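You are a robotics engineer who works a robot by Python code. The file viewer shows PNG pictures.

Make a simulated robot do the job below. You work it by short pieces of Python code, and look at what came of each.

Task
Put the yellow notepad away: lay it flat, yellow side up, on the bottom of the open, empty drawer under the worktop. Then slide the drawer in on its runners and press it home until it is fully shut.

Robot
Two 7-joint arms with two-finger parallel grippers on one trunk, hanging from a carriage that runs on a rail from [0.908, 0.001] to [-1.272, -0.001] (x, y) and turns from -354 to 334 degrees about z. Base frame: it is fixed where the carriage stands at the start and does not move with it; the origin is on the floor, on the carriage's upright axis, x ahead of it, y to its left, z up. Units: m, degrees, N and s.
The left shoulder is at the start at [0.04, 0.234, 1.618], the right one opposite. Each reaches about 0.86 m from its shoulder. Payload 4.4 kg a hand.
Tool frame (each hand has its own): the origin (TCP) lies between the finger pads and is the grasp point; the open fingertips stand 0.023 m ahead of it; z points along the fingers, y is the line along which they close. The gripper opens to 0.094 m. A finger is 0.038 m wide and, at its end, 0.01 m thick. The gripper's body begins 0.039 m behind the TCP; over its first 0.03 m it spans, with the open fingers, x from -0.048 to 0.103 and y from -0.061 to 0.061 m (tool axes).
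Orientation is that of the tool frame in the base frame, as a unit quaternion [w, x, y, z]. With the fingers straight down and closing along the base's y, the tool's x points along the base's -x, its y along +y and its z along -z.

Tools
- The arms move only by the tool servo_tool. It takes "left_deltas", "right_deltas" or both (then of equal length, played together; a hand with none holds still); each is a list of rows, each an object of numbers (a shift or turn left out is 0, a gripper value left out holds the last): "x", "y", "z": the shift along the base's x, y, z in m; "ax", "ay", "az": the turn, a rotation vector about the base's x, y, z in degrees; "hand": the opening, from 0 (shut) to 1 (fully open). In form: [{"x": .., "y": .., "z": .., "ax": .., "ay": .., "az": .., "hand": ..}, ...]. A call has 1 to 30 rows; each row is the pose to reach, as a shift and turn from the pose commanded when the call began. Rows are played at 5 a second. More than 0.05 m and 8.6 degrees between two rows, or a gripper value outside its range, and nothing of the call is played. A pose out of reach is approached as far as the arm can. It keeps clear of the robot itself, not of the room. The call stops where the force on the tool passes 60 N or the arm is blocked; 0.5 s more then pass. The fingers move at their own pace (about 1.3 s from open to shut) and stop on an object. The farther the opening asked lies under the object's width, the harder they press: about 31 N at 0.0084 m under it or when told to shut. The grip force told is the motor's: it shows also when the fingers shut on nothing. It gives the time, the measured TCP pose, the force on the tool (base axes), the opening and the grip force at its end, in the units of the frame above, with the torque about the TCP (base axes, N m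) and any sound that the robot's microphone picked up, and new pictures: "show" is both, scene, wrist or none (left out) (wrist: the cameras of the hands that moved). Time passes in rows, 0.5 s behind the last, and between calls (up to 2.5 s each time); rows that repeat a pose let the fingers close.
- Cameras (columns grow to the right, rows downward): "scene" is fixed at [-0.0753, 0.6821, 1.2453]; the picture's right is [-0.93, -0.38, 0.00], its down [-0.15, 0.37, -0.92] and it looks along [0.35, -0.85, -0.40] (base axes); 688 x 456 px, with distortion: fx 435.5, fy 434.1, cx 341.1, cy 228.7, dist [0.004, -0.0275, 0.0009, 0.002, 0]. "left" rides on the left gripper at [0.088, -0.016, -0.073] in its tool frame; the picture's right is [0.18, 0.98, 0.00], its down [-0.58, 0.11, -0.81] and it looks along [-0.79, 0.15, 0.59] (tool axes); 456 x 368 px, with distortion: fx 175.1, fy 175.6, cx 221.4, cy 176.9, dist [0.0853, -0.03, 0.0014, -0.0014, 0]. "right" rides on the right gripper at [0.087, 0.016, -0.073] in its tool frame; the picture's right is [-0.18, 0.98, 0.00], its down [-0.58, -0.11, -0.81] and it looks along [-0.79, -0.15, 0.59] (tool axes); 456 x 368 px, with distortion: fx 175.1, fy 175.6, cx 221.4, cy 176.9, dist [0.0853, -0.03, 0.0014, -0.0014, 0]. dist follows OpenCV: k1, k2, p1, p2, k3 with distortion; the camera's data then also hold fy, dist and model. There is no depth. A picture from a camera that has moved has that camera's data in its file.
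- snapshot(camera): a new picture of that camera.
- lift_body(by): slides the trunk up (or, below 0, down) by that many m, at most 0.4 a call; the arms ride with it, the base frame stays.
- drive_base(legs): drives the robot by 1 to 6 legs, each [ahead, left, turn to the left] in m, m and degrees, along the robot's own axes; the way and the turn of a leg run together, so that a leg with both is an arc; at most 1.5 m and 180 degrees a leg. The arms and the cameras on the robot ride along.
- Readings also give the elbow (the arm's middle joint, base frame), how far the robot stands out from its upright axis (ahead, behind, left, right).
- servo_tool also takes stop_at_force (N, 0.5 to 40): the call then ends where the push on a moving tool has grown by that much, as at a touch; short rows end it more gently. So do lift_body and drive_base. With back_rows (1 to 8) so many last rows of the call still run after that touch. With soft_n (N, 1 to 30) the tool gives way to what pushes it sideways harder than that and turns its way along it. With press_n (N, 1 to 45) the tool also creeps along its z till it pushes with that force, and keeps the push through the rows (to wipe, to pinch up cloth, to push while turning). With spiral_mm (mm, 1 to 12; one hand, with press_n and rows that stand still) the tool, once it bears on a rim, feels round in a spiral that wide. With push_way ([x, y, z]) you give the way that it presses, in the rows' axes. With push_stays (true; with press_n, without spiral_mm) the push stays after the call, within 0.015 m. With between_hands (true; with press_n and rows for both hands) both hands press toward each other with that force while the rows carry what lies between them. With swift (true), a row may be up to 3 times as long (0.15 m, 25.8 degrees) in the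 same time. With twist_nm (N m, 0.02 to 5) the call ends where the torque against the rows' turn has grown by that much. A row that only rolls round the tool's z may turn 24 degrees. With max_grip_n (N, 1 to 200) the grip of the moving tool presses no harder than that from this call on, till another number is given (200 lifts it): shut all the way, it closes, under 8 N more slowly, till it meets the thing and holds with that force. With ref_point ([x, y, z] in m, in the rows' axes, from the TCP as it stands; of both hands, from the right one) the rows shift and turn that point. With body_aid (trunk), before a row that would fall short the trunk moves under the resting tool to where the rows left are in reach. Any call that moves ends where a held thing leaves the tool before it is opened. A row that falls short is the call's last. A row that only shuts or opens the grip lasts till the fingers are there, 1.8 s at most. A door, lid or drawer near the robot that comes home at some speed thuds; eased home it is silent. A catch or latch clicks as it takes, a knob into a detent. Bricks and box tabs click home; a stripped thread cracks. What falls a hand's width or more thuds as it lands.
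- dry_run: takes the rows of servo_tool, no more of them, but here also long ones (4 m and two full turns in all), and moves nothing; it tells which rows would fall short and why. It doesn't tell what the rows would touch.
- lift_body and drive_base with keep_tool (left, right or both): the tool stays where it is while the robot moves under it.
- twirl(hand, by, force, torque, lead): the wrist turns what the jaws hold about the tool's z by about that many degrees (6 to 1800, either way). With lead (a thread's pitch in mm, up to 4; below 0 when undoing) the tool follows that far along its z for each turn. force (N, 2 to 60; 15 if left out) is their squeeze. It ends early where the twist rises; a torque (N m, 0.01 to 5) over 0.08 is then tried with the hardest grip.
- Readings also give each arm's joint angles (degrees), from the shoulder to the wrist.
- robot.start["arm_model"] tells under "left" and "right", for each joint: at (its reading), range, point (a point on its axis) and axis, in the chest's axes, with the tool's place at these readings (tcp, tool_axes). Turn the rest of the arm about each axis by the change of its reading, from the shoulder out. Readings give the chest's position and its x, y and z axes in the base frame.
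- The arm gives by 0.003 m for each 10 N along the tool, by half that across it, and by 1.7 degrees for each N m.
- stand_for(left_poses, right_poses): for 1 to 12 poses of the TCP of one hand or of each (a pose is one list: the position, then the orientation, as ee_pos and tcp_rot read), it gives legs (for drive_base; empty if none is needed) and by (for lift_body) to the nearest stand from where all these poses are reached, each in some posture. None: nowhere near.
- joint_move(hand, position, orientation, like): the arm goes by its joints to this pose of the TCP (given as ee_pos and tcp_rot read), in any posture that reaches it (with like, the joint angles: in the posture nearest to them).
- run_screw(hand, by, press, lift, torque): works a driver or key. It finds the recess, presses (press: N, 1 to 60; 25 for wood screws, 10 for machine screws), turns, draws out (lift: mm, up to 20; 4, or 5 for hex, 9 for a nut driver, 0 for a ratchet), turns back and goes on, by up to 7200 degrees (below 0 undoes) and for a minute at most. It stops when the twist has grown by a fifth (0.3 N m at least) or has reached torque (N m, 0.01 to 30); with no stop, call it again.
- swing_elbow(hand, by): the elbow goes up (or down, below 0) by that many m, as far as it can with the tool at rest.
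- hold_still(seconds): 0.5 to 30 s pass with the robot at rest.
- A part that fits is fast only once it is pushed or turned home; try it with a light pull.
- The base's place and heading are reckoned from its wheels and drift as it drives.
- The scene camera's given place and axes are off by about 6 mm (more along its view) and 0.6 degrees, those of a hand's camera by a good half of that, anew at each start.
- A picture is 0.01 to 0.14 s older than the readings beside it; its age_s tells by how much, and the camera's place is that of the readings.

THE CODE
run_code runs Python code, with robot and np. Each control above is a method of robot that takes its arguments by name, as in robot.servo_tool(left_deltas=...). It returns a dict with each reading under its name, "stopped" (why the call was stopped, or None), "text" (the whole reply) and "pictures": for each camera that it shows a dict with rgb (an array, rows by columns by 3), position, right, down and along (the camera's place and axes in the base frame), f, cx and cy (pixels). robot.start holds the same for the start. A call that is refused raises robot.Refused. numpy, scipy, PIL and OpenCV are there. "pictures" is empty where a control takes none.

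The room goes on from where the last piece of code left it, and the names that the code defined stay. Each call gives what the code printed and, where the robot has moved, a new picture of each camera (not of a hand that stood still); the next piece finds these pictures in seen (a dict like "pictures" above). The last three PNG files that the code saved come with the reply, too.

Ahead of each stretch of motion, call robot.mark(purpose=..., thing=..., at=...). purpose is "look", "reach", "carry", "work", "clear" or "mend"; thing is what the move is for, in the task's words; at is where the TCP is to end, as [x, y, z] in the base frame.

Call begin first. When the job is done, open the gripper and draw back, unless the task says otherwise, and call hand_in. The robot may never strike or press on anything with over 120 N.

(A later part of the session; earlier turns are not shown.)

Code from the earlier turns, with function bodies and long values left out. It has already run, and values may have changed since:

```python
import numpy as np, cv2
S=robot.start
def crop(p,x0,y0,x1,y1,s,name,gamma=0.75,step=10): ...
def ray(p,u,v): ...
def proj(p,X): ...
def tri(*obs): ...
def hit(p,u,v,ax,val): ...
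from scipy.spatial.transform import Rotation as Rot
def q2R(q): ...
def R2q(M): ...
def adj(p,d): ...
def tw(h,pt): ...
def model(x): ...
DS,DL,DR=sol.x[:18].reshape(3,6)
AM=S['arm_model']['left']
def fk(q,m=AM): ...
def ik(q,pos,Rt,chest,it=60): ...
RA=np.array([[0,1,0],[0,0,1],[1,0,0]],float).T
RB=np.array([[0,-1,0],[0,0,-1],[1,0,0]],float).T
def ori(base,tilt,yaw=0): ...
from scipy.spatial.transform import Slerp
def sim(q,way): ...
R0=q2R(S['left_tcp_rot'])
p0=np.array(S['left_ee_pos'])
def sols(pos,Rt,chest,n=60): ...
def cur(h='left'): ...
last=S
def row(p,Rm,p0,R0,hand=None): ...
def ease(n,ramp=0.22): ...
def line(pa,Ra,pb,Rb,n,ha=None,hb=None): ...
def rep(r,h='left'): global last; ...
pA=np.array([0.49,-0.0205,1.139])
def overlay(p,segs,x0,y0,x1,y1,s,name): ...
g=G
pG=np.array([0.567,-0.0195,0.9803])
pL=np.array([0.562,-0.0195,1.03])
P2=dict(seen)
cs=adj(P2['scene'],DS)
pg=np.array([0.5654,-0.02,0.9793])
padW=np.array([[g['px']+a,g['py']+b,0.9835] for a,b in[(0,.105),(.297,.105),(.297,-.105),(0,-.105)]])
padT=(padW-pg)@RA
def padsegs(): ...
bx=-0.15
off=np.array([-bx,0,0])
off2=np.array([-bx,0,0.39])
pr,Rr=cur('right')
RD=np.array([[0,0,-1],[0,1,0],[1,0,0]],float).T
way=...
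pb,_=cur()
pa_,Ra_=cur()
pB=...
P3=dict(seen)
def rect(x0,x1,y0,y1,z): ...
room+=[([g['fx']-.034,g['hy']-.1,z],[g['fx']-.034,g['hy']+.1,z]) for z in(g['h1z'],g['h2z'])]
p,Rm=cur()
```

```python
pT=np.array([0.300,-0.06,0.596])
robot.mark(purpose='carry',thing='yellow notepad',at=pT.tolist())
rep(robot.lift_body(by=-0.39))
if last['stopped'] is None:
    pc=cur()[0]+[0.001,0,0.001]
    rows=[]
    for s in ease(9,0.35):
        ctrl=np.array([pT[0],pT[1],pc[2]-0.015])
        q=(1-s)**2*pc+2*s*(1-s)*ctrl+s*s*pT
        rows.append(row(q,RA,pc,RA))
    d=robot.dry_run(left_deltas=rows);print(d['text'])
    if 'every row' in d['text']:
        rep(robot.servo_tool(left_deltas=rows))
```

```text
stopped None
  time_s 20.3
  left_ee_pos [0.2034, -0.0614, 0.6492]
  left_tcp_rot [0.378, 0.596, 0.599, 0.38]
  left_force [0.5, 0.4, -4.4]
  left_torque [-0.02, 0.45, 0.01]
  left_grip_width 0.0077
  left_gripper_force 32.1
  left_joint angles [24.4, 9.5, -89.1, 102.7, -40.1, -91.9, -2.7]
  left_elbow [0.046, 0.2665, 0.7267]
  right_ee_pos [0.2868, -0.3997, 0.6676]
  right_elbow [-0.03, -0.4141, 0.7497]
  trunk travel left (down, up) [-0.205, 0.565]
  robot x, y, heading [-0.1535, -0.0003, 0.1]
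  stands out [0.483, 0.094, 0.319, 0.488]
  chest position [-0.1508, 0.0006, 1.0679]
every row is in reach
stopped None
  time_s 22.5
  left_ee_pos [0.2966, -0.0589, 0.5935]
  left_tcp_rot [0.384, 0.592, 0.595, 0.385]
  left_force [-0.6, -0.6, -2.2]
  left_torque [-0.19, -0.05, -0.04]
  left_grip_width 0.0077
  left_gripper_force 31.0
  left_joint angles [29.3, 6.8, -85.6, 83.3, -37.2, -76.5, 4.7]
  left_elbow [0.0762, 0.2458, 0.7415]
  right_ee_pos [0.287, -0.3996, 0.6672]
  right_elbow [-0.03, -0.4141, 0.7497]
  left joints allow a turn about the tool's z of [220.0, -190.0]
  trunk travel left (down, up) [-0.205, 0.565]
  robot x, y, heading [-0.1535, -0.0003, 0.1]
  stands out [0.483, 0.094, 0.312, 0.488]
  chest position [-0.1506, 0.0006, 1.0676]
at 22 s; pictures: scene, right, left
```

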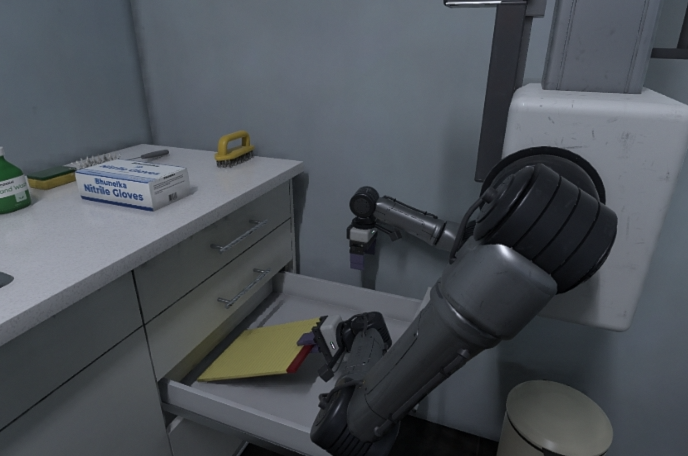

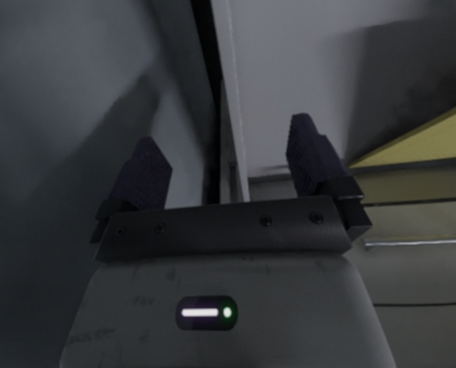

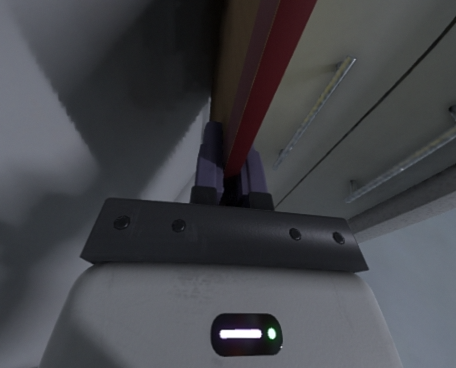

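```python
P4=dict(seen)
p,Rm=cur()
th0=np.degrees(np.arcsin(-Rm[2,2]));F=p+Rm@np.array([0,-0.0039,0.281]);N0=p+Rm@np.array([0,-0.0039,-0.0147]);Lp=0.2957
print(th0,F,N0,Rm.round(3))
overlay(adj(P4['scene'],DS),room+padsegs(),150,260,450,456,4,'a.png')
def laypose(al,th,w,s=0.0377):
    a,t=np.radians([al,th]);N=np.array([F[0]-Lp*np.cos(a),p[1],F[2]+Lp*np.sin(a)])
    u=np.array([np.cos(t),0,-np.sin(t)]);v=np.array([np.sin(t),0,np.cos(t)])
    return N+w/2*v+(s-0.023)*u,(N+s*u-0.01*v)[2]-F[2],w-(s*np.tan(t-a)+0.008/np.cos(t-a))
thE=46;alE=np.degrees(np.arcsin((0.004+0.0377*np.sin(np.radians(thE))+0.01*np.cos(np.radians(thE)))/Lp))
ss=np.r_[0,0,0,ease(15,0.3)]
ws=np.minimum(0.062,0.016+0.005*np.arange(len(ss)))
wl=np.r_[0.0077,0.0077,0.0077,ws[:-3]]
layrows=[]
for s,w,w2 in zip(ss,ws,wl):
    al=th0+(alE-th0)*s;th=th0+(thE-th0)*s
    T,c,_=laypose(al,th,0.0077+(0.062-0.0077)*s)
    layrows.append(row(T,Rot.from_euler('y',th-th0,degrees=True).as_matrix(),p,np.eye(3),w/0.094))
    print(T.round(4),round(th,1),round(w,3),'tip',round(c,4),'gap with lag',round(laypose(al,th,w2)[2],4))
pLay=T
print(robot.dry_run(left_deltas=layrows)['text'])
```

```text
24.125614854750296 [ 0.55145915 -0.05792924  0.47508514] [ 0.28159007 -0.05896224  0.59594912] [[-0.004  0.409  0.913]
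 [ 1.     0.003  0.003]
 [-0.001  0.913 -0.409]]
[ 0.2966 -0.0589  0.5935] 24.1 0.016 tip 0.0963 gap with lag -0.0003
[ 0.2966 -0.0589  0.5935] 24.1 0.021 tip 0.0963 gap with lag -0.0003
[ 0.2966 -0.0589  0.5935] 24.1 0.026 tip 0.0963 gap with lag -0.0003
[ 0.2965 -0.0589  0.5932] 24.2 0.031 tip 0.096 gap with lag 0.0079
[ 0.2959 -0.0589  0.5917] 24.8 0.036 tip 0.0937 gap with lag 0.0123
[ 0.2946 -0.0589  0.5883] 26.0 0.041 tip 0.0887 gap with lag 0.0158
[ 0.2929 -0.0589  0.5832] 27.8 0.046 tip 0.0811 gap with lag 0.0187
[ 0.2913 -0.0589  0.5772] 29.9 0.051 tip 0.0725 gap with lag 0.0212
[ 0.2901 -0.0589  0.5709] 31.9 0.056 tip 0.0637 gap with lag 0.0235
[ 0.2892 -0.0589  0.5645] 34.0 0.061 tip 0.0549 gap with lag 0.0258
[ 0.2887 -0.0589  0.5579] 36.1 0.062 tip 0.0461 gap with lag 0.0278
[ 0.2885 -0.0589  0.5511] 38.2 0.062 tip 0.0372 gap with lag 0.0298
[ 0.2886 -0.0589  0.5442] 40.3 0.062 tip 0.0284 gap with lag 0.0314
[ 0.2891 -0.0589  0.5371] 42.3 0.062 tip 0.0195 gap with lag 0.0289
[ 0.2898 -0.0589  0.5307] 44.1 0.062 tip 0.0119 gap with lag 0.0255
[ 0.2904 -0.0589  0.5264] 45.4 0.062 tip 0.0067 gap with lag 0.023
[ 0.2907 -0.0589  0.5244] 45.9 0.062 tip 0.0044 gap with lag 0.0219
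[ 0.2907 -0.0589  0.5241] 46.0 0.062 tip 0.004 gap with lag 0.0217
every row is in reach
at 22 s; pictures: scene, a.png
```

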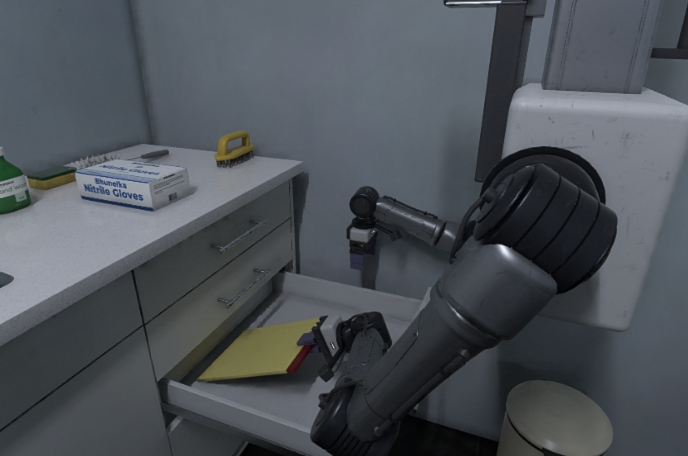

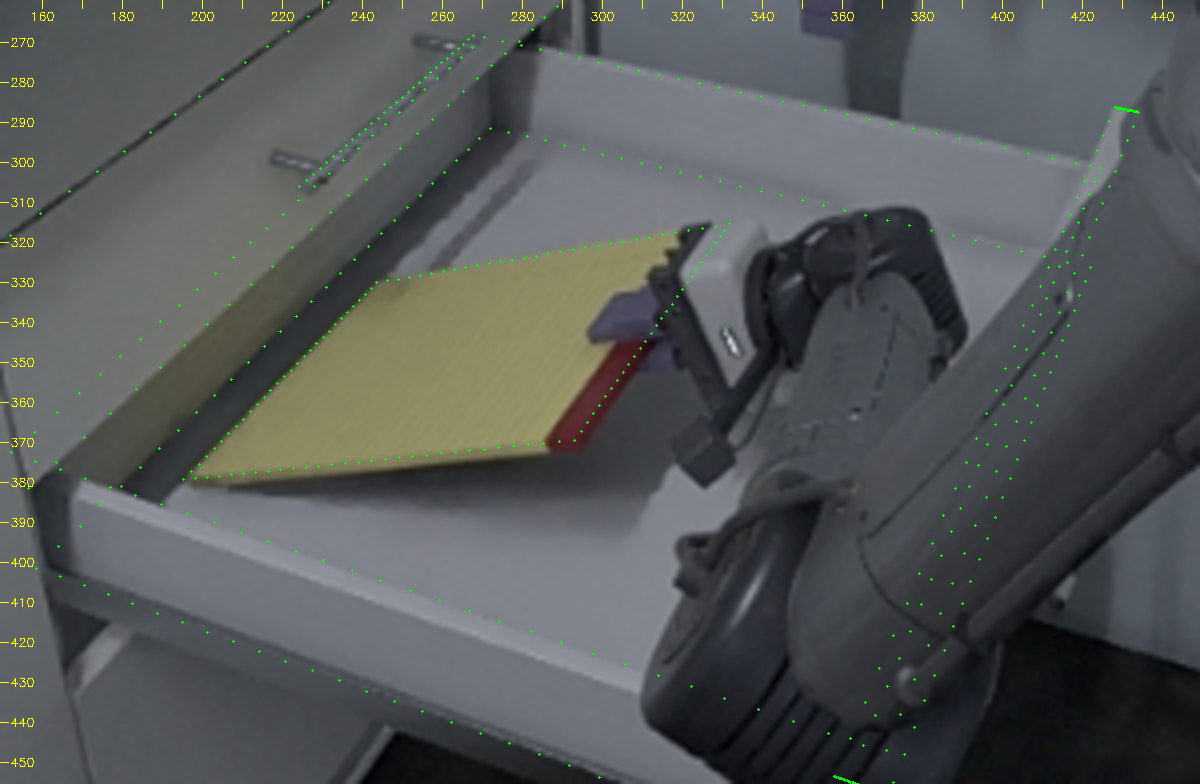

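```python
robot.mark(purpose='carry',thing='yellow notepad',at=pLay.round(4).tolist())
rep(robot.servo_tool(left_deltas=layrows))
```

```text
stopped None
  time_s 27.5
  left_ee_pos [0.2923, -0.0591, 0.5259]
  left_tcp_rot [0.258, 0.656, 0.66, 0.26]
  left_force [-0.5, 0.5, -2.4]
  left_torque [0.03, -0.03, 0.01]
  left_grip_width 0.0617
  left_gripper_force 1.0
  left_joint angles [28.7, 4.4, -81.0, 75.3, -14.3, -69.4, -3.9]
  left_elbow [0.0779, 0.2338, 0.7413]
  right_ee_pos [0.287, -0.3998, 0.6672]
  right_elbow [-0.031, -0.4162, 0.7522]
  left joints allow a turn about the tool's z of [220.0, -130.0]
  trunk travel left (down, up) [-0.205, 0.565]
  robot x, y, heading [-0.1535, -0.0003, 0.1]
  stands out [0.488, 0.094, 0.303, 0.488]
  chest position [-0.1496, 0.0006, 1.0682]
at 28 s; pictures: scene, left
```

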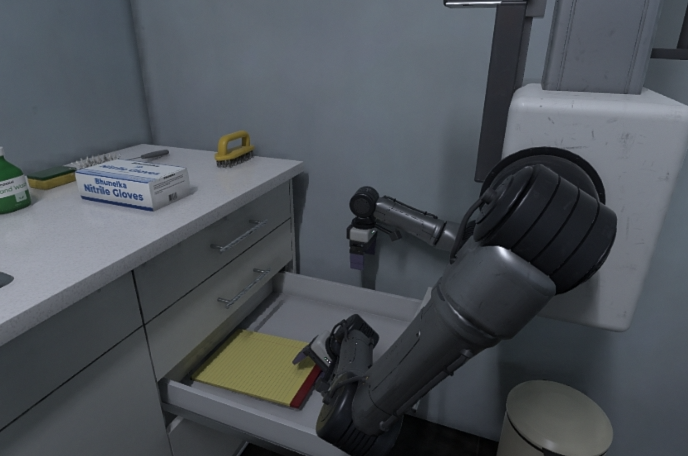

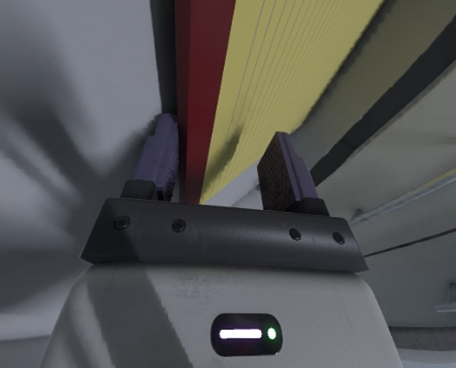

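```python
P5=dict(seen)
a=np.radians(alE)
def flatpad(xf,al,yc=-0.0585):
    a=np.radians(al);e=np.array([-np.cos(a),0,np.sin(a)])*Lp
    A=np.array([xf,yc+.105,F[2]+0.007]);B=A-[0,.21,0]
    C=[A,B,B+e,A+e];return [(C[i],C[(i+1)%4]) for i in range(4)]
overlay(adj(P5['scene'],DS),room+flatpad(F[0],alE),150,260,450,456,4,'a.png')
overlay(adj(P5['left'],DL),flatpad(F[0],alE),80,0,400,220,4,'b.png')
print(hit(adj(P5['scene'],DS),192,379,2,0.482))
```

```text
[0.5641 0.0486 0.482 ]
at 28 s; pictures: a.png, b.png
```

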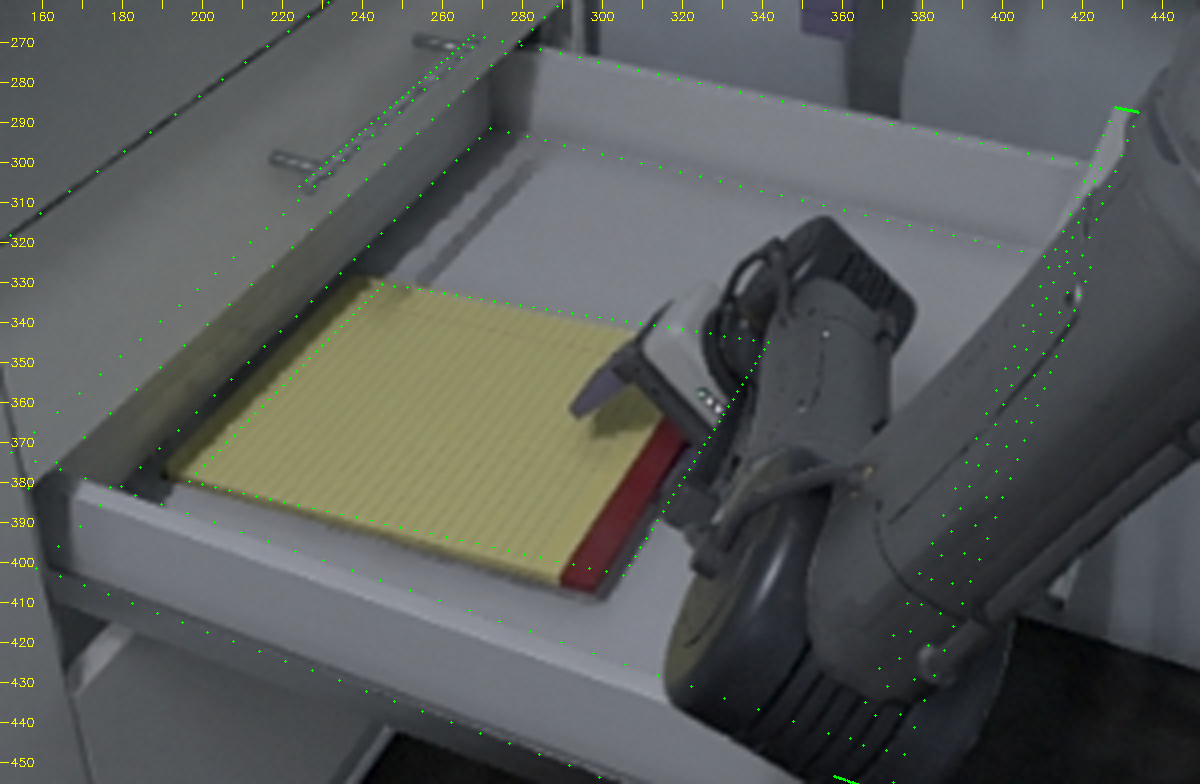

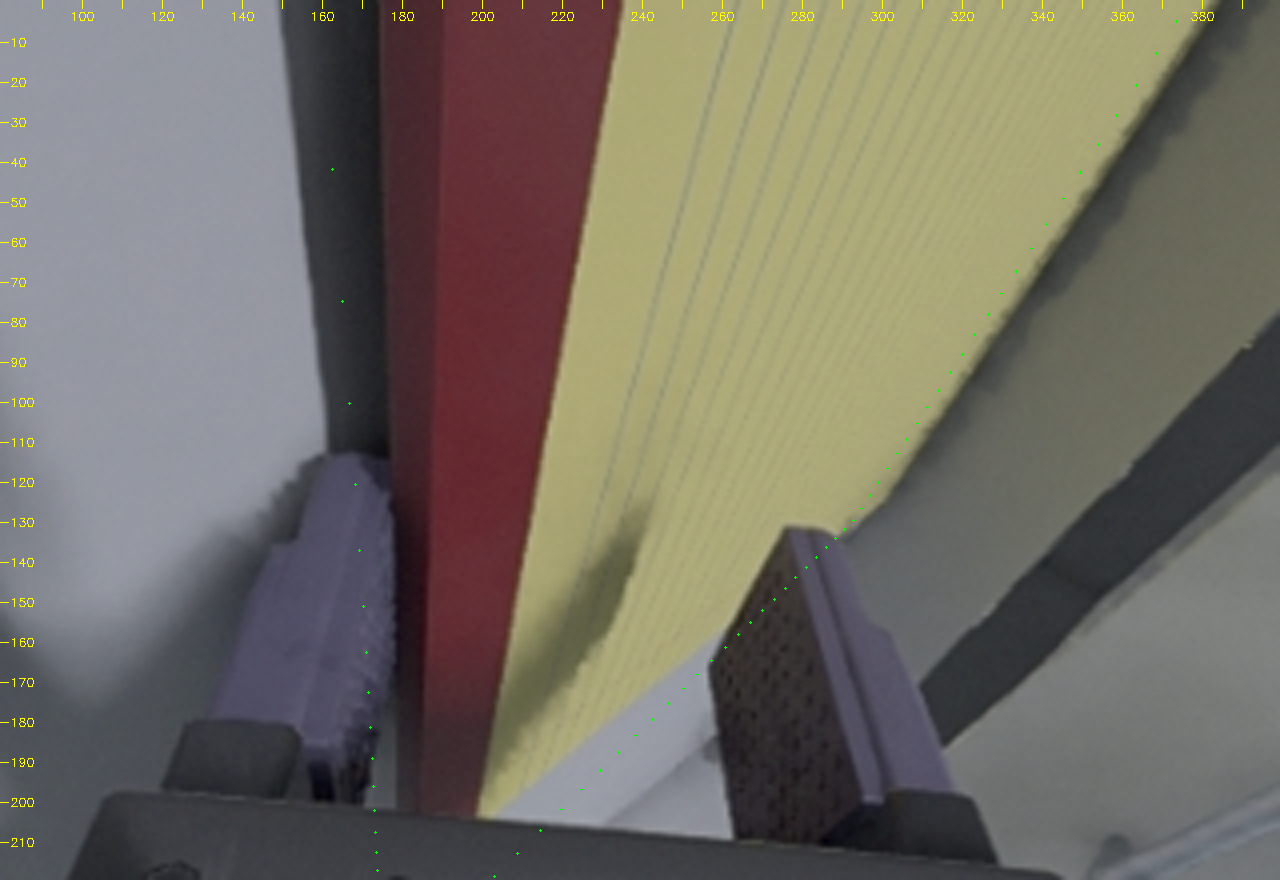

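```python
p,Rm=cur()
pO=p+[-0.032,0,-0.001]
robot.mark(purpose='clear',thing='yellow notepad',at=pO.round(4).tolist())
rep(robot.servo_tool(left_deltas=line(p,Rm,pO,Rm,7)))
```

```text
stopped None
  time_s 29.6
  left_ee_pos [0.2613, -0.0579, 0.5246]
  left_tcp_rot [0.258, 0.656, 0.66, 0.26]
  left_force [-0.2, 0.5, -0.3]
  left_torque [0.01, 0.0, 0.02]
  left_grip_width 0.0612
  left_gripper_force 0.1
  left_joint angles [26.0, 5.7, -82.1, 79.6, -16.8, -72.4, -2.9]
  left_elbow [0.0593, 0.2411, 0.7309]
  right_ee_pos [0.2873, -0.3997, 0.6672]
  right_elbow [-0.031, -0.4162, 0.7522]
  left joints allow a turn about the tool's z of [220.0, -140.0]
  trunk travel left (down, up) [-0.205, 0.565]
  robot x, y, heading [-0.1535, -0.0003, 0.1]
  stands out [0.484, 0.094, 0.308, 0.488]
  chest position [-0.1494, 0.0006, 1.0682]
at 30 s; pictures: scene, left
```

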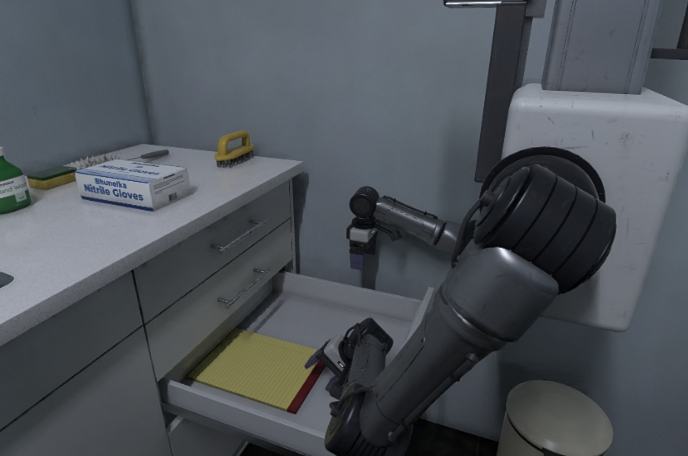

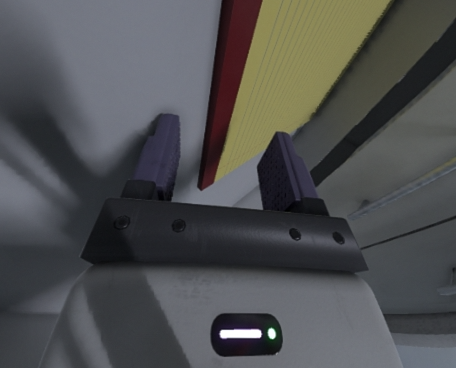

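```python
c0=[0,0,1.617];c1=[0,0,1.458];c2=[-.15,0,1.458];c3=np.array([-.15,0,1.068])
sim(S['left_joint angles'],[('',p0,R0,c0),('pre',pA,RA,c0),('pre',pA-[0,0,.16],RA,c1),('grasp',pG,RA,c1),('lift',pL,RA,c1),('drv',pL-[.15,0,0],RA,c2),('back',pB,ori(RA,25),c2),('dn',pB-[0,0,.39],ori(RA,25),c3),('touch',pT,ori(RA,25),c3),('lay',pLay,ori(RA,47),c3)])
from scipy.interpolate import BSpline
def curve(ctrl,ss):
    ctrl=np.array(ctrl,float);n=len(ctrl);k=min(3,n-1)
    b=BSpline(np.r_[[0]*k,np.linspace(0,1,n-k+1),[1]*k],ctrl,k)
    t=np.linspace(0,1,400);P=b(t);l=np.r_[0,np.cumsum(np.linalg.norm(np.diff(P,axis=0),axis=1))]
    return b(np.interp(np.array(ss)*l[-1],l,t))
pl,Rl=cur();pr,Rr=cur('right')
n=20;ss=np.clip(ease(n,0.2),0,1)
RP=ori(RD,35);pP=np.array([0.032,-0.128,0.562])
PR=curve([pr,[.25,-.28,.67],[.13,-.14,.675],[.02,-.128,.67],[.015,-.128,.60],pP],ss)
sl=Slerp([0,1],Rot.from_matrix([Rr,RP]))
RR=[sl(min(1,s/0.9)).as_matrix() for s in ss]
fk.__defaults__=(S['arm_model']['right'],)
q=last['right_joint angles']
for a,b in zip(PR,RR):
    q,e,pts=ik(q,a,b,c3)
    low=min((a+b@np.array(t))[2] for t in[(.019,0,.023),(.11,0,-.055)])
    print(a.round(3),q.round(0),round(e,3),'elb',pts[3].round(3),'low',round(low,3))
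sim(q,[('',pP,RP,c3),('mid',[.3,-.128,.562],RP,c3),('end',[.515,-.128,.562],RP,c3)])
fk.__defaults__=(AM,)
pPark=np.array([0.25,0.14,0.72])
PL=curve([pl,pl+[-.01,0,.10],[.25,0.0,.71],pPark],np.r_[np.clip(ease(11,0.3),0,1),[1]*(n-11)])
rowsR=[row(a,b,pr,Rr,max(0,1-s/0.8)) for a,b,s in zip(PR,RR,ss)]
rowsL=[row(a,Rl,pl,Rl) for a in PL]
print(robot.dry_run(left_deltas=rowsL+[rowsL[-1]],right_deltas=rowsR+[row([.525,-.128,.562],RP,pr,Rr)])['text'])
```

```text
pre      [ 32.   7. -92.  69. -60. -77.  26.] err 0.0 elb [0.24 0.25 1.3 ] wr [ 0.33 -0.02  1.14]
pre      [ 32.   7. -92.  69. -60. -77.  26.] err 0.0 elb [0.24 0.25 1.14] wr [ 0.33 -0.02  0.98]
grasp    [ 38.   2. -91.  54. -58. -68.  32.] err 0.0 elb [0.27 0.22 1.16] wr [ 0.4  -0.02  0.98]
lift     [ 39.   7. -89.  69. -55. -71.  22.] err 0.0 elb [0.28 0.25 1.17] wr [ 0.4  -0.02  1.03]
drv      [ 39.   7. -89.  69. -55. -71.  22.] err 0.0 elb [0.13 0.25 1.17] wr [ 0.25 -0.02  1.03]
back     [ 25.  10. -90. 103. -40. -92.  -2.] err 0.0 elb [0.05 0.27 1.12] wr [ 0.06 -0.06  1.11]
dn       [ 25.  10. -90. 103. -40. -92.  -2.] err 0.0 elb [0.05 0.27 0.73] wr [ 0.06 -0.06  0.72]
touch    [ 30.   7. -86.  84. -35. -77.   5.] err 0.0 elb [0.08 0.25 0.74] wr [ 0.15 -0.06  0.66]
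lay      [ 29.   5. -82.  75. -14. -69.  -3.] err 0.0 elb [0.08 0.24 0.74] wr [ 0.18 -0.06  0.64]
[ 0.287 -0.398  0.667] [   9.   29.   -0.  102.   31. -109.    6.] 0.0 elb [-0.03  -0.417  0.749] low 0.644
[ 0.284 -0.389  0.667] [   8.   28.   -0.  104.   30. -108.    7.] 0.0 elb [-0.035 -0.413  0.746] low 0.644
[ 0.277 -0.369  0.668] [   6.   27.   -1.  108.   28. -107.    9.] 0.0 elb [-0.047 -0.404  0.739] low 0.644
[ 0.266 -0.342  0.669] [   3.   25.   -2.  113.   26. -105.   11.] 0.0 elb [-0.063 -0.393  0.73 ] low 0.643
[ 0.253 -0.314  0.669] [  -0.   23.   -3.  118.   22. -103.   14.] 0.0 elb [-0.081 -0.38   0.723] low 0.643
[ 0.239 -0.287  0.67 ] [  -4.   21.   -6.  123.   18. -100.   16.] 0.0 elb [-0.101 -0.368  0.717] low 0.643
[ 0.223 -0.261  0.671] [ -7.  20.  -8. 127.  14. -97.  18.] 0.0 elb [-0.123 -0.355  0.713] low 0.643
[ 0.205 -0.237  0.671] [-11.  18. -11. 130.   8. -94.  20.] 0.0 elb [-0.147 -0.344  0.71 ] low 0.643
[ 0.185 -0.213  0.672] [-15.  16. -15. 134.   2. -90.  21.] 0.0 elb [-0.173 -0.332  0.711] low 0.643
[ 0.164 -0.192  0.673] [-19.  15. -18. 136.  -5. -85.  23.] 0.0 elb [-0.202 -0.321  0.714] low 0.643
[ 0.14  -0.172  0.673] [-24.  14. -22. 138. -12. -79.  25.] 0.0 elb [-0.235 -0.312  0.722] low 0.643
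[ 0.115 -0.155  0.673] [-30.  13. -25. 139. -20. -73.  27.] 0.0 elb [-0.269 -0.304  0.735] low 0.643
[ 0.087 -0.142  0.671] [-36.  12. -28. 139. -28. -65.  31.] 0.0 elb [-0.305 -0.299  0.753] low 0.638
[ 0.059 -0.133  0.666] [-43.  12. -30. 138. -37. -56.  35.] 0.0 elb [-0.341 -0.297  0.778] low 0.625
[ 0.033 -0.13   0.649] [-49.  11. -29. 135. -46. -45.  43.] 0.0 elb [-0.369 -0.293  0.803] low 0.601
[ 0.021 -0.128  0.622] [-51.   9. -27. 128. -56. -35.  51.] 0.0 elb [-0.383 -0.278  0.814] low 0.566
[ 0.022 -0.128  0.593] [-51.   6. -24. 122. -61. -29.  57.] 0.0 elb [-0.381 -0.262  0.81 ] low 0.534
[ 0.028 -0.128  0.573] [-49.   5. -23. 118. -63. -26.  59.] 0.0 elb [-0.374 -0.256  0.801] low 0.514
[ 0.031 -0.128  0.564] [-48.   5. -22. 116. -63. -26.  60.] 0.0 elb [-0.369 -0.253  0.796] low 0.505
[ 0.032 -0.128  0.562] [-48.   5. -22. 116. -64. -25.  61.] 0.0 elb [-0.368 -0.252  0.796] low 0.503
mid      [ -6.   8. -26.  98. -29. -42.  43.] err 0.0 elb [-0.12 -0.27  0.69] wr [ 0.17 -0.13  0.65]
end      [ 27.   1. -25.  54. -21. -30.  42.] err 0.0 elb [ 0.09 -0.23  0.75] wr [ 0.38 -0.13  0.65]
every row is in reach
at 30 s; pictures: scene
```

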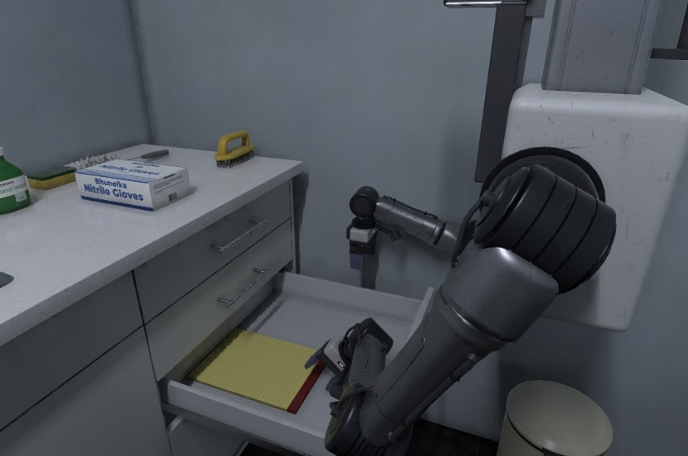

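```python
robot.mark(purpose='reach',thing='drawer',at=pP.tolist())
rep(robot.servo_tool(left_deltas=rowsL,right_deltas=rowsR),'right')
```

```text
stopped None
  time_s 33.9
  left_ee_pos [0.2487, 0.1388, 0.7184]
  left_elbow [0.0515, 0.4506, 0.8085]
  right_ee_pos [0.0323, -0.1271, 0.5607]
  right_tcp_rot [0.461, 0.0, 0.887, -0.001]
  right_force [0.4, -0.4, -0.1]
  right_torque [0.0, 0.01, -0.02]
  right_grip_width 0.0001
  right_gripper_force 21.9
  right_joint angles [-45.7, 9.5, -26.8, 115.7, -66.0, -31.2, 66.7]
  right_elbow [-0.3536, -0.2854, 0.7873]
  right joints allow a turn about the tool's z of [90.0, -270.0]
  trunk travel left (down, up) [-0.205, 0.565]
  robot x, y, heading [-0.1535, -0.0003, 0.1]
  stands out [0.446, 0.287, 0.526, 0.351]
  chest position [-0.1495, 0.0007, 1.0685]
at 34 s; pictures: scene, right, left
```

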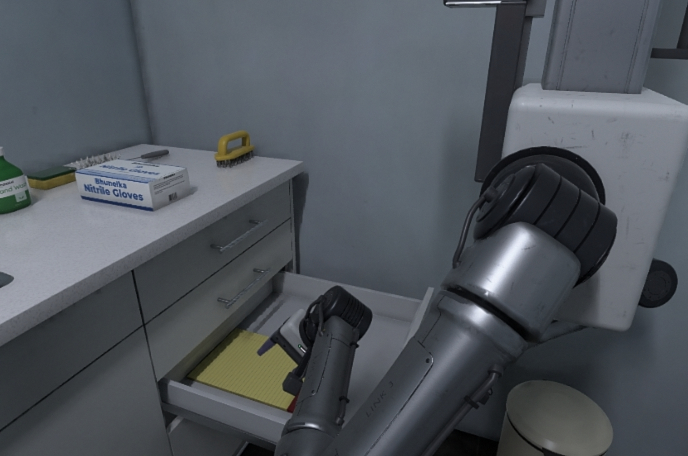

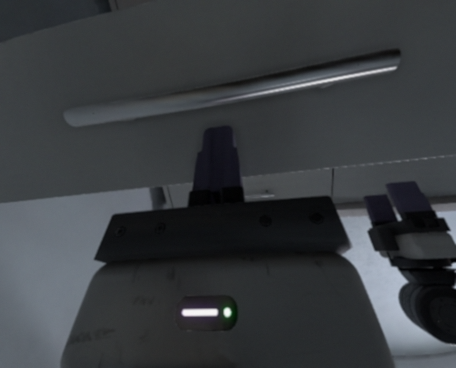

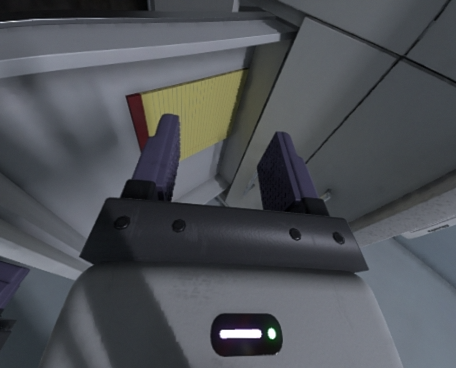

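```python
P6=dict(seen)
cr=adj(P6['right'],DR)
top=hit(cr,100,192,0,0.078);bar=hit(cr,225,93,0,0.044);print('front top',top,'bar',bar)
if abs(top[2]-0.586)<0.008 and bar[2]<0.524:
    pE=np.array([0.475,-0.128,0.562])
    robot.mark(purpose='work',thing='drawer',at=[0.507,-0.128,0.562])
    v=np.r_[3,5,6,6,8,11,15,19,[22]*14,19,15,11,8,5,3].astype(float)
    xs=np.cumsum(v)/v.sum()*(pE[0]-pP[0])
    r=robot.servo_tool(right_deltas=[{'x':float(x)} for x in xs]);rep(r,'right')
```

```text
front top [ 0.078  -0.2658  0.5832] bar [ 0.044  -0.12    0.5139]
stopped None
  time_s 39.8
  left_ee_pos [0.2484, 0.14, 0.7185]
  left_elbow [0.0523, 0.4504, 0.8067]
  right_ee_pos [0.4718, -0.1282, 0.5603]
  right_tcp_rot [0.46, 0.0, 0.888, 0.0]
  right_force [-4.5, 0.9, -2.1]
  right_torque [-0.01, 0.04, 0.02]
  right_grip_width 0.0001
  right_gripper_force 21.9
  right_joint angles [20.3, 5.1, -28.6, 66.5, -21.1, -35.5, 44.0]
  right_elbow [0.0457, -0.2508, 0.7261]
  right joints allow a turn about the tool's z of [60.0, -310.0]
  trunk travel left (down, up) [-0.205, 0.565]
  robot x, y, heading [-0.1535, -0.0003, 0.1]
  stands out [0.651, 0.094, 0.526, 0.327]
  chest position [-0.1521, -0.0001, 1.0686]
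at 40 s; pictures: scene, right
```

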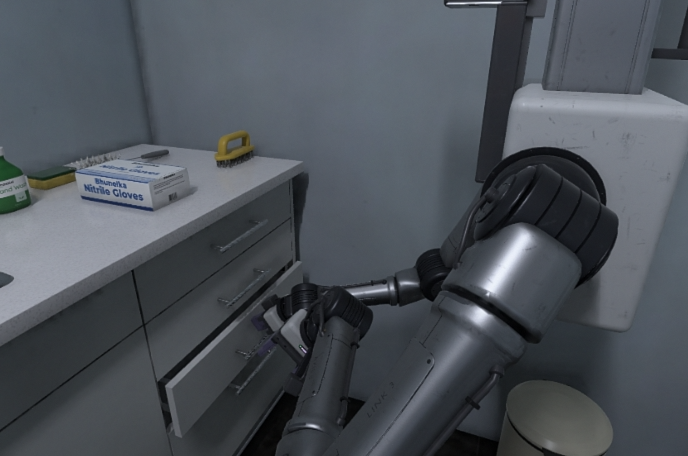

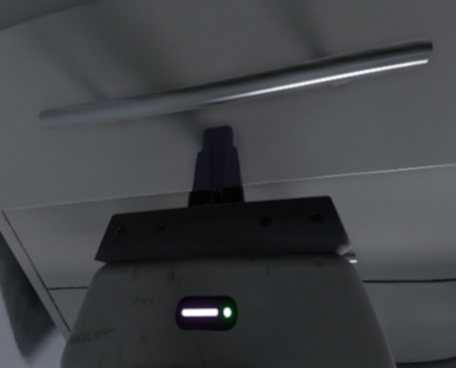

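```python
robot.mark(purpose='work',thing='drawer',at=[0.509,-0.128,0.561])
r=robot.servo_tool(right_deltas=[{'x':float(x)} for x in np.r_[np.arange(1,7)*0.0045,0.027+np.arange(1,11)*0.0025]],stop_at_force=22)
print(r['text']);last=r
```

```text
time_s: 43.3
left_ee_pos: [0.2475, 0.1385, 0.7181]
left_tcp_rot: [0.257, 0.656, 0.661, 0.258]
left_force: [0.7, -0.1, -0.1]
left_torque: [0.0, 0.01, 0.0]
left_grip_width: 0.0612
left_gripper_force: 0.0
left_joint angles: [30.2, 39.7, -70.4, 130.4, 0.0, -89.2, -14.8]
left_elbow: [0.0514, 0.4505, 0.8101]
right_ee_pos: [0.5074, -0.1274, 0.5608]
right_tcp_rot: [0.462, 0.0, 0.887, -0.001]
right_force: [-11.2, -1.5, 3.4]
right_torque: [-0.01, -0.16, -0.04]
right_grip_width: 0.0001
right_gripper_force: 22.3
right_joint angles: [26.4, 2.6, -27.5, 56.4, -21.6, -31.3, 44.3]
right_elbow: [0.0812, -0.2363, 0.7422]
right joints allow a turn about the tool's z of: [70.0, -310.0]
trunk travel left (down, up): [-0.205, 0.565]
robot x, y, heading: [-0.1534, -0.0003, 0.1]
stands out: [0.687, 0.094, 0.526, 0.312]
chest position: [-0.1521, -0.0004, 1.0666]
chest axes: [[1.0, 0.004, -0.0017], [-0.004, 1.0, -0.0002], [0.0017, 0.0002, 1.0]]
heard: click
stopped in row 15 (right hand): the force on the tool changed by as much as was asked; the commanded pose now lies on the row's line, as far along as the tool got
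at 43 s; pictures: scene, right
```

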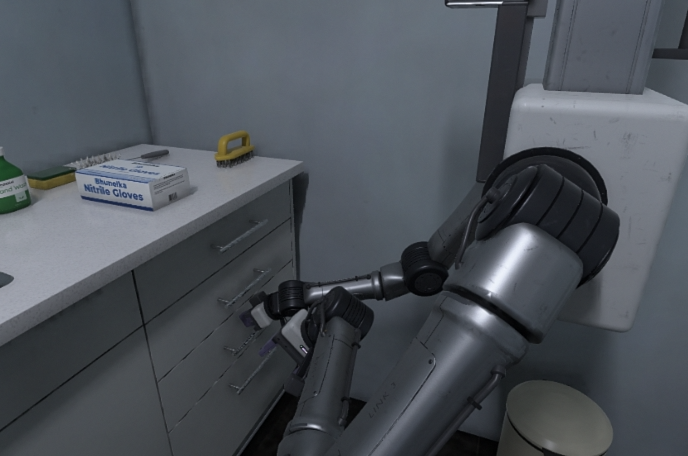

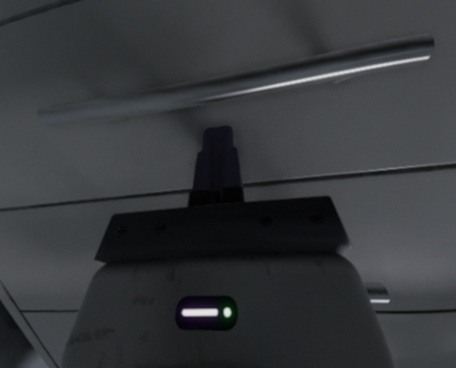

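```python
pr,Rr=cur('right');pW=pr+[-0.14,0,0.04]
robot.mark(purpose='clear',thing='drawer',at=pW.round(4).tolist())
rows=line(pr,Rr,pW,Rr,9)
for i,r_ in enumerate(rows): r_['hand']=float(np.clip((i-1)/6,0,1))
r=robot.servo_tool(right_deltas=rows,left_deltas=[{'hand':1.0}]*9);print(r['text']);last=r
ps=robot.snapshot(camera='scene')['pictures']['scene'];pq=robot.snapshot(camera='right')['pictures']['right']
crop(ps,130,200,320,456,4,'a.png',gamma=0.55)
crop(pq,0,0,456,230,3,'b.png',gamma=0.55)
```

```text
time_s: 45.5
left_ee_pos: [0.2494, 0.1383, 0.7188]
left_tcp_rot: [0.257, 0.656, 0.661, 0.258]
left_force: [-0.3, 0.7, 0.5]
left_torque: [0.0, 0.03, 0.0]
left_grip_width: 0.094
left_gripper_force: 0.0
left_joint angles: [30.1, 39.7, -70.4, 130.4, 0.1, -89.1, -14.8]
left_elbow: [0.0528, 0.4518, 0.8081]
right_ee_pos: [0.3757, -0.1267, 0.6014]
right_tcp_rot: [0.461, -0.001, 0.887, 0.0]
right_force: [0.4, 0.0, -0.2]
right_torque: [0.04, 0.01, 0.0]
right_grip_width: 0.0941
right_gripper_force: 0.1
right_joint angles: [5.4, 9.7, -28.7, 94.3, -21.6, -48.0, 41.0]
right_elbow: [-0.0464, -0.2799, 0.6998]
left joints allow a turn about the tool's z of: [220.0, -190.0]
right joints allow a turn about the tool's z of: [60.0, -310.0]
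trunk travel left (down, up): [-0.205, 0.565]
robot x, y, heading: [-0.1535, -0.0003, 0.1]
stands out: [0.554, 0.094, 0.526, 0.354]
chest position: [-0.1504, -0.0001, 1.0685]
chest axes: [[1.0, 0.0039, 0.0002], [-0.0039, 1.0, 0.0], [-0.0002, 0.0, 1.0]]
at 45 s; pictures: scene, right, left, a.png, b.png
```

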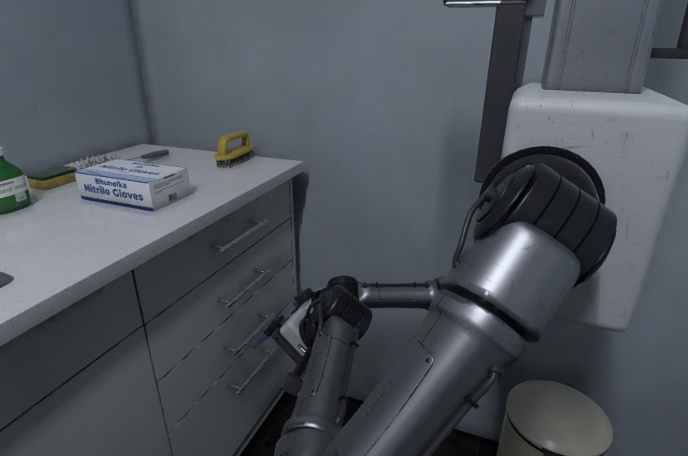

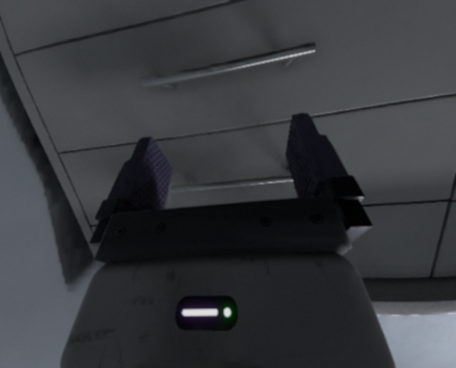

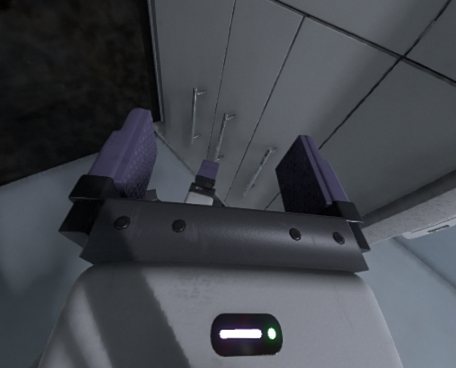

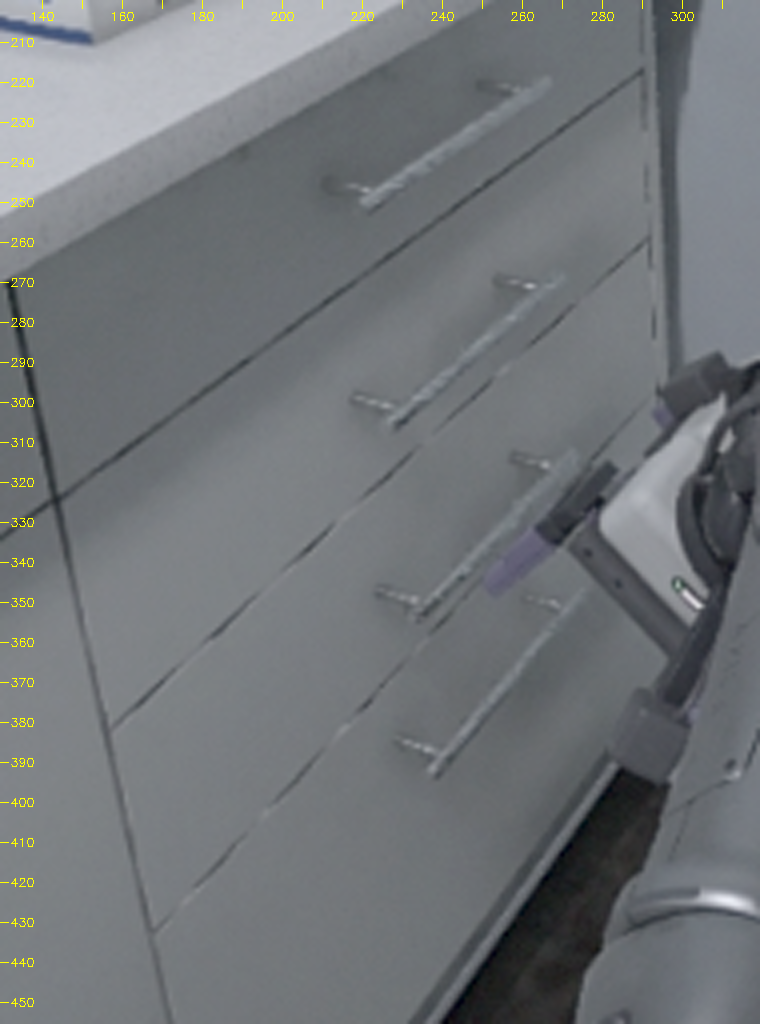

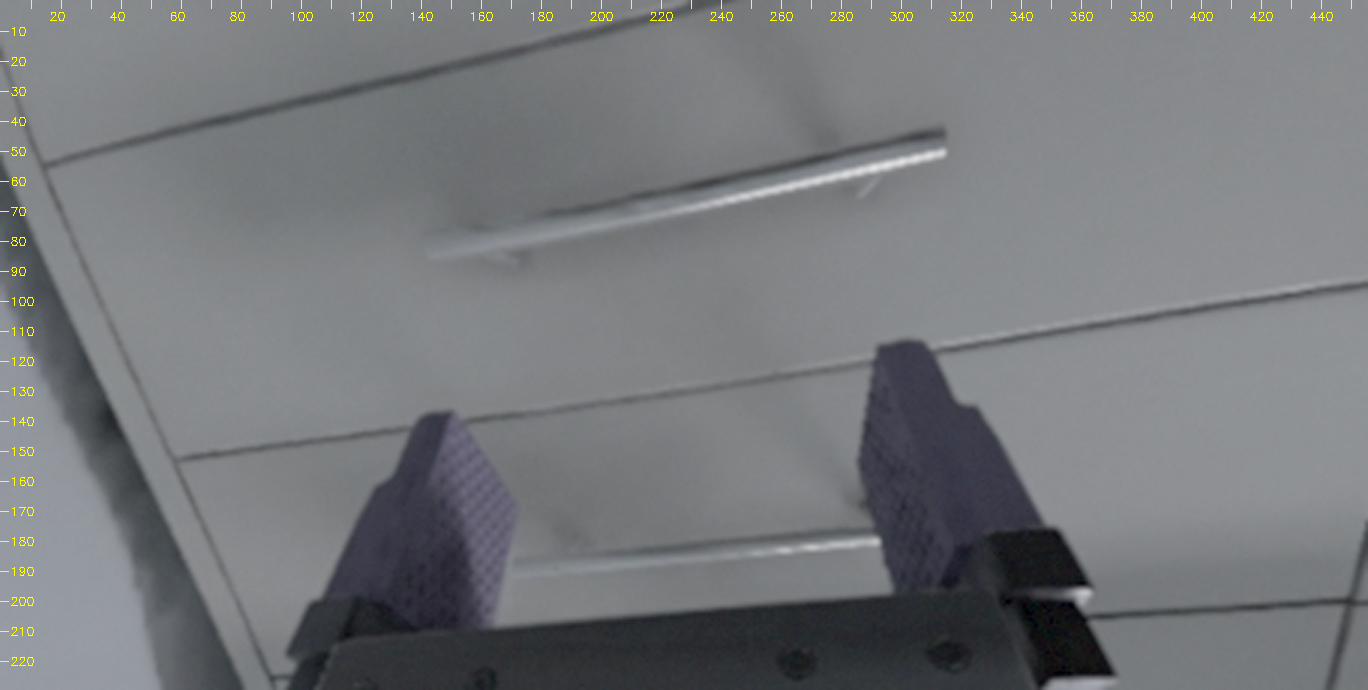

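Request:
hand_in()

```text
Handed in.
```

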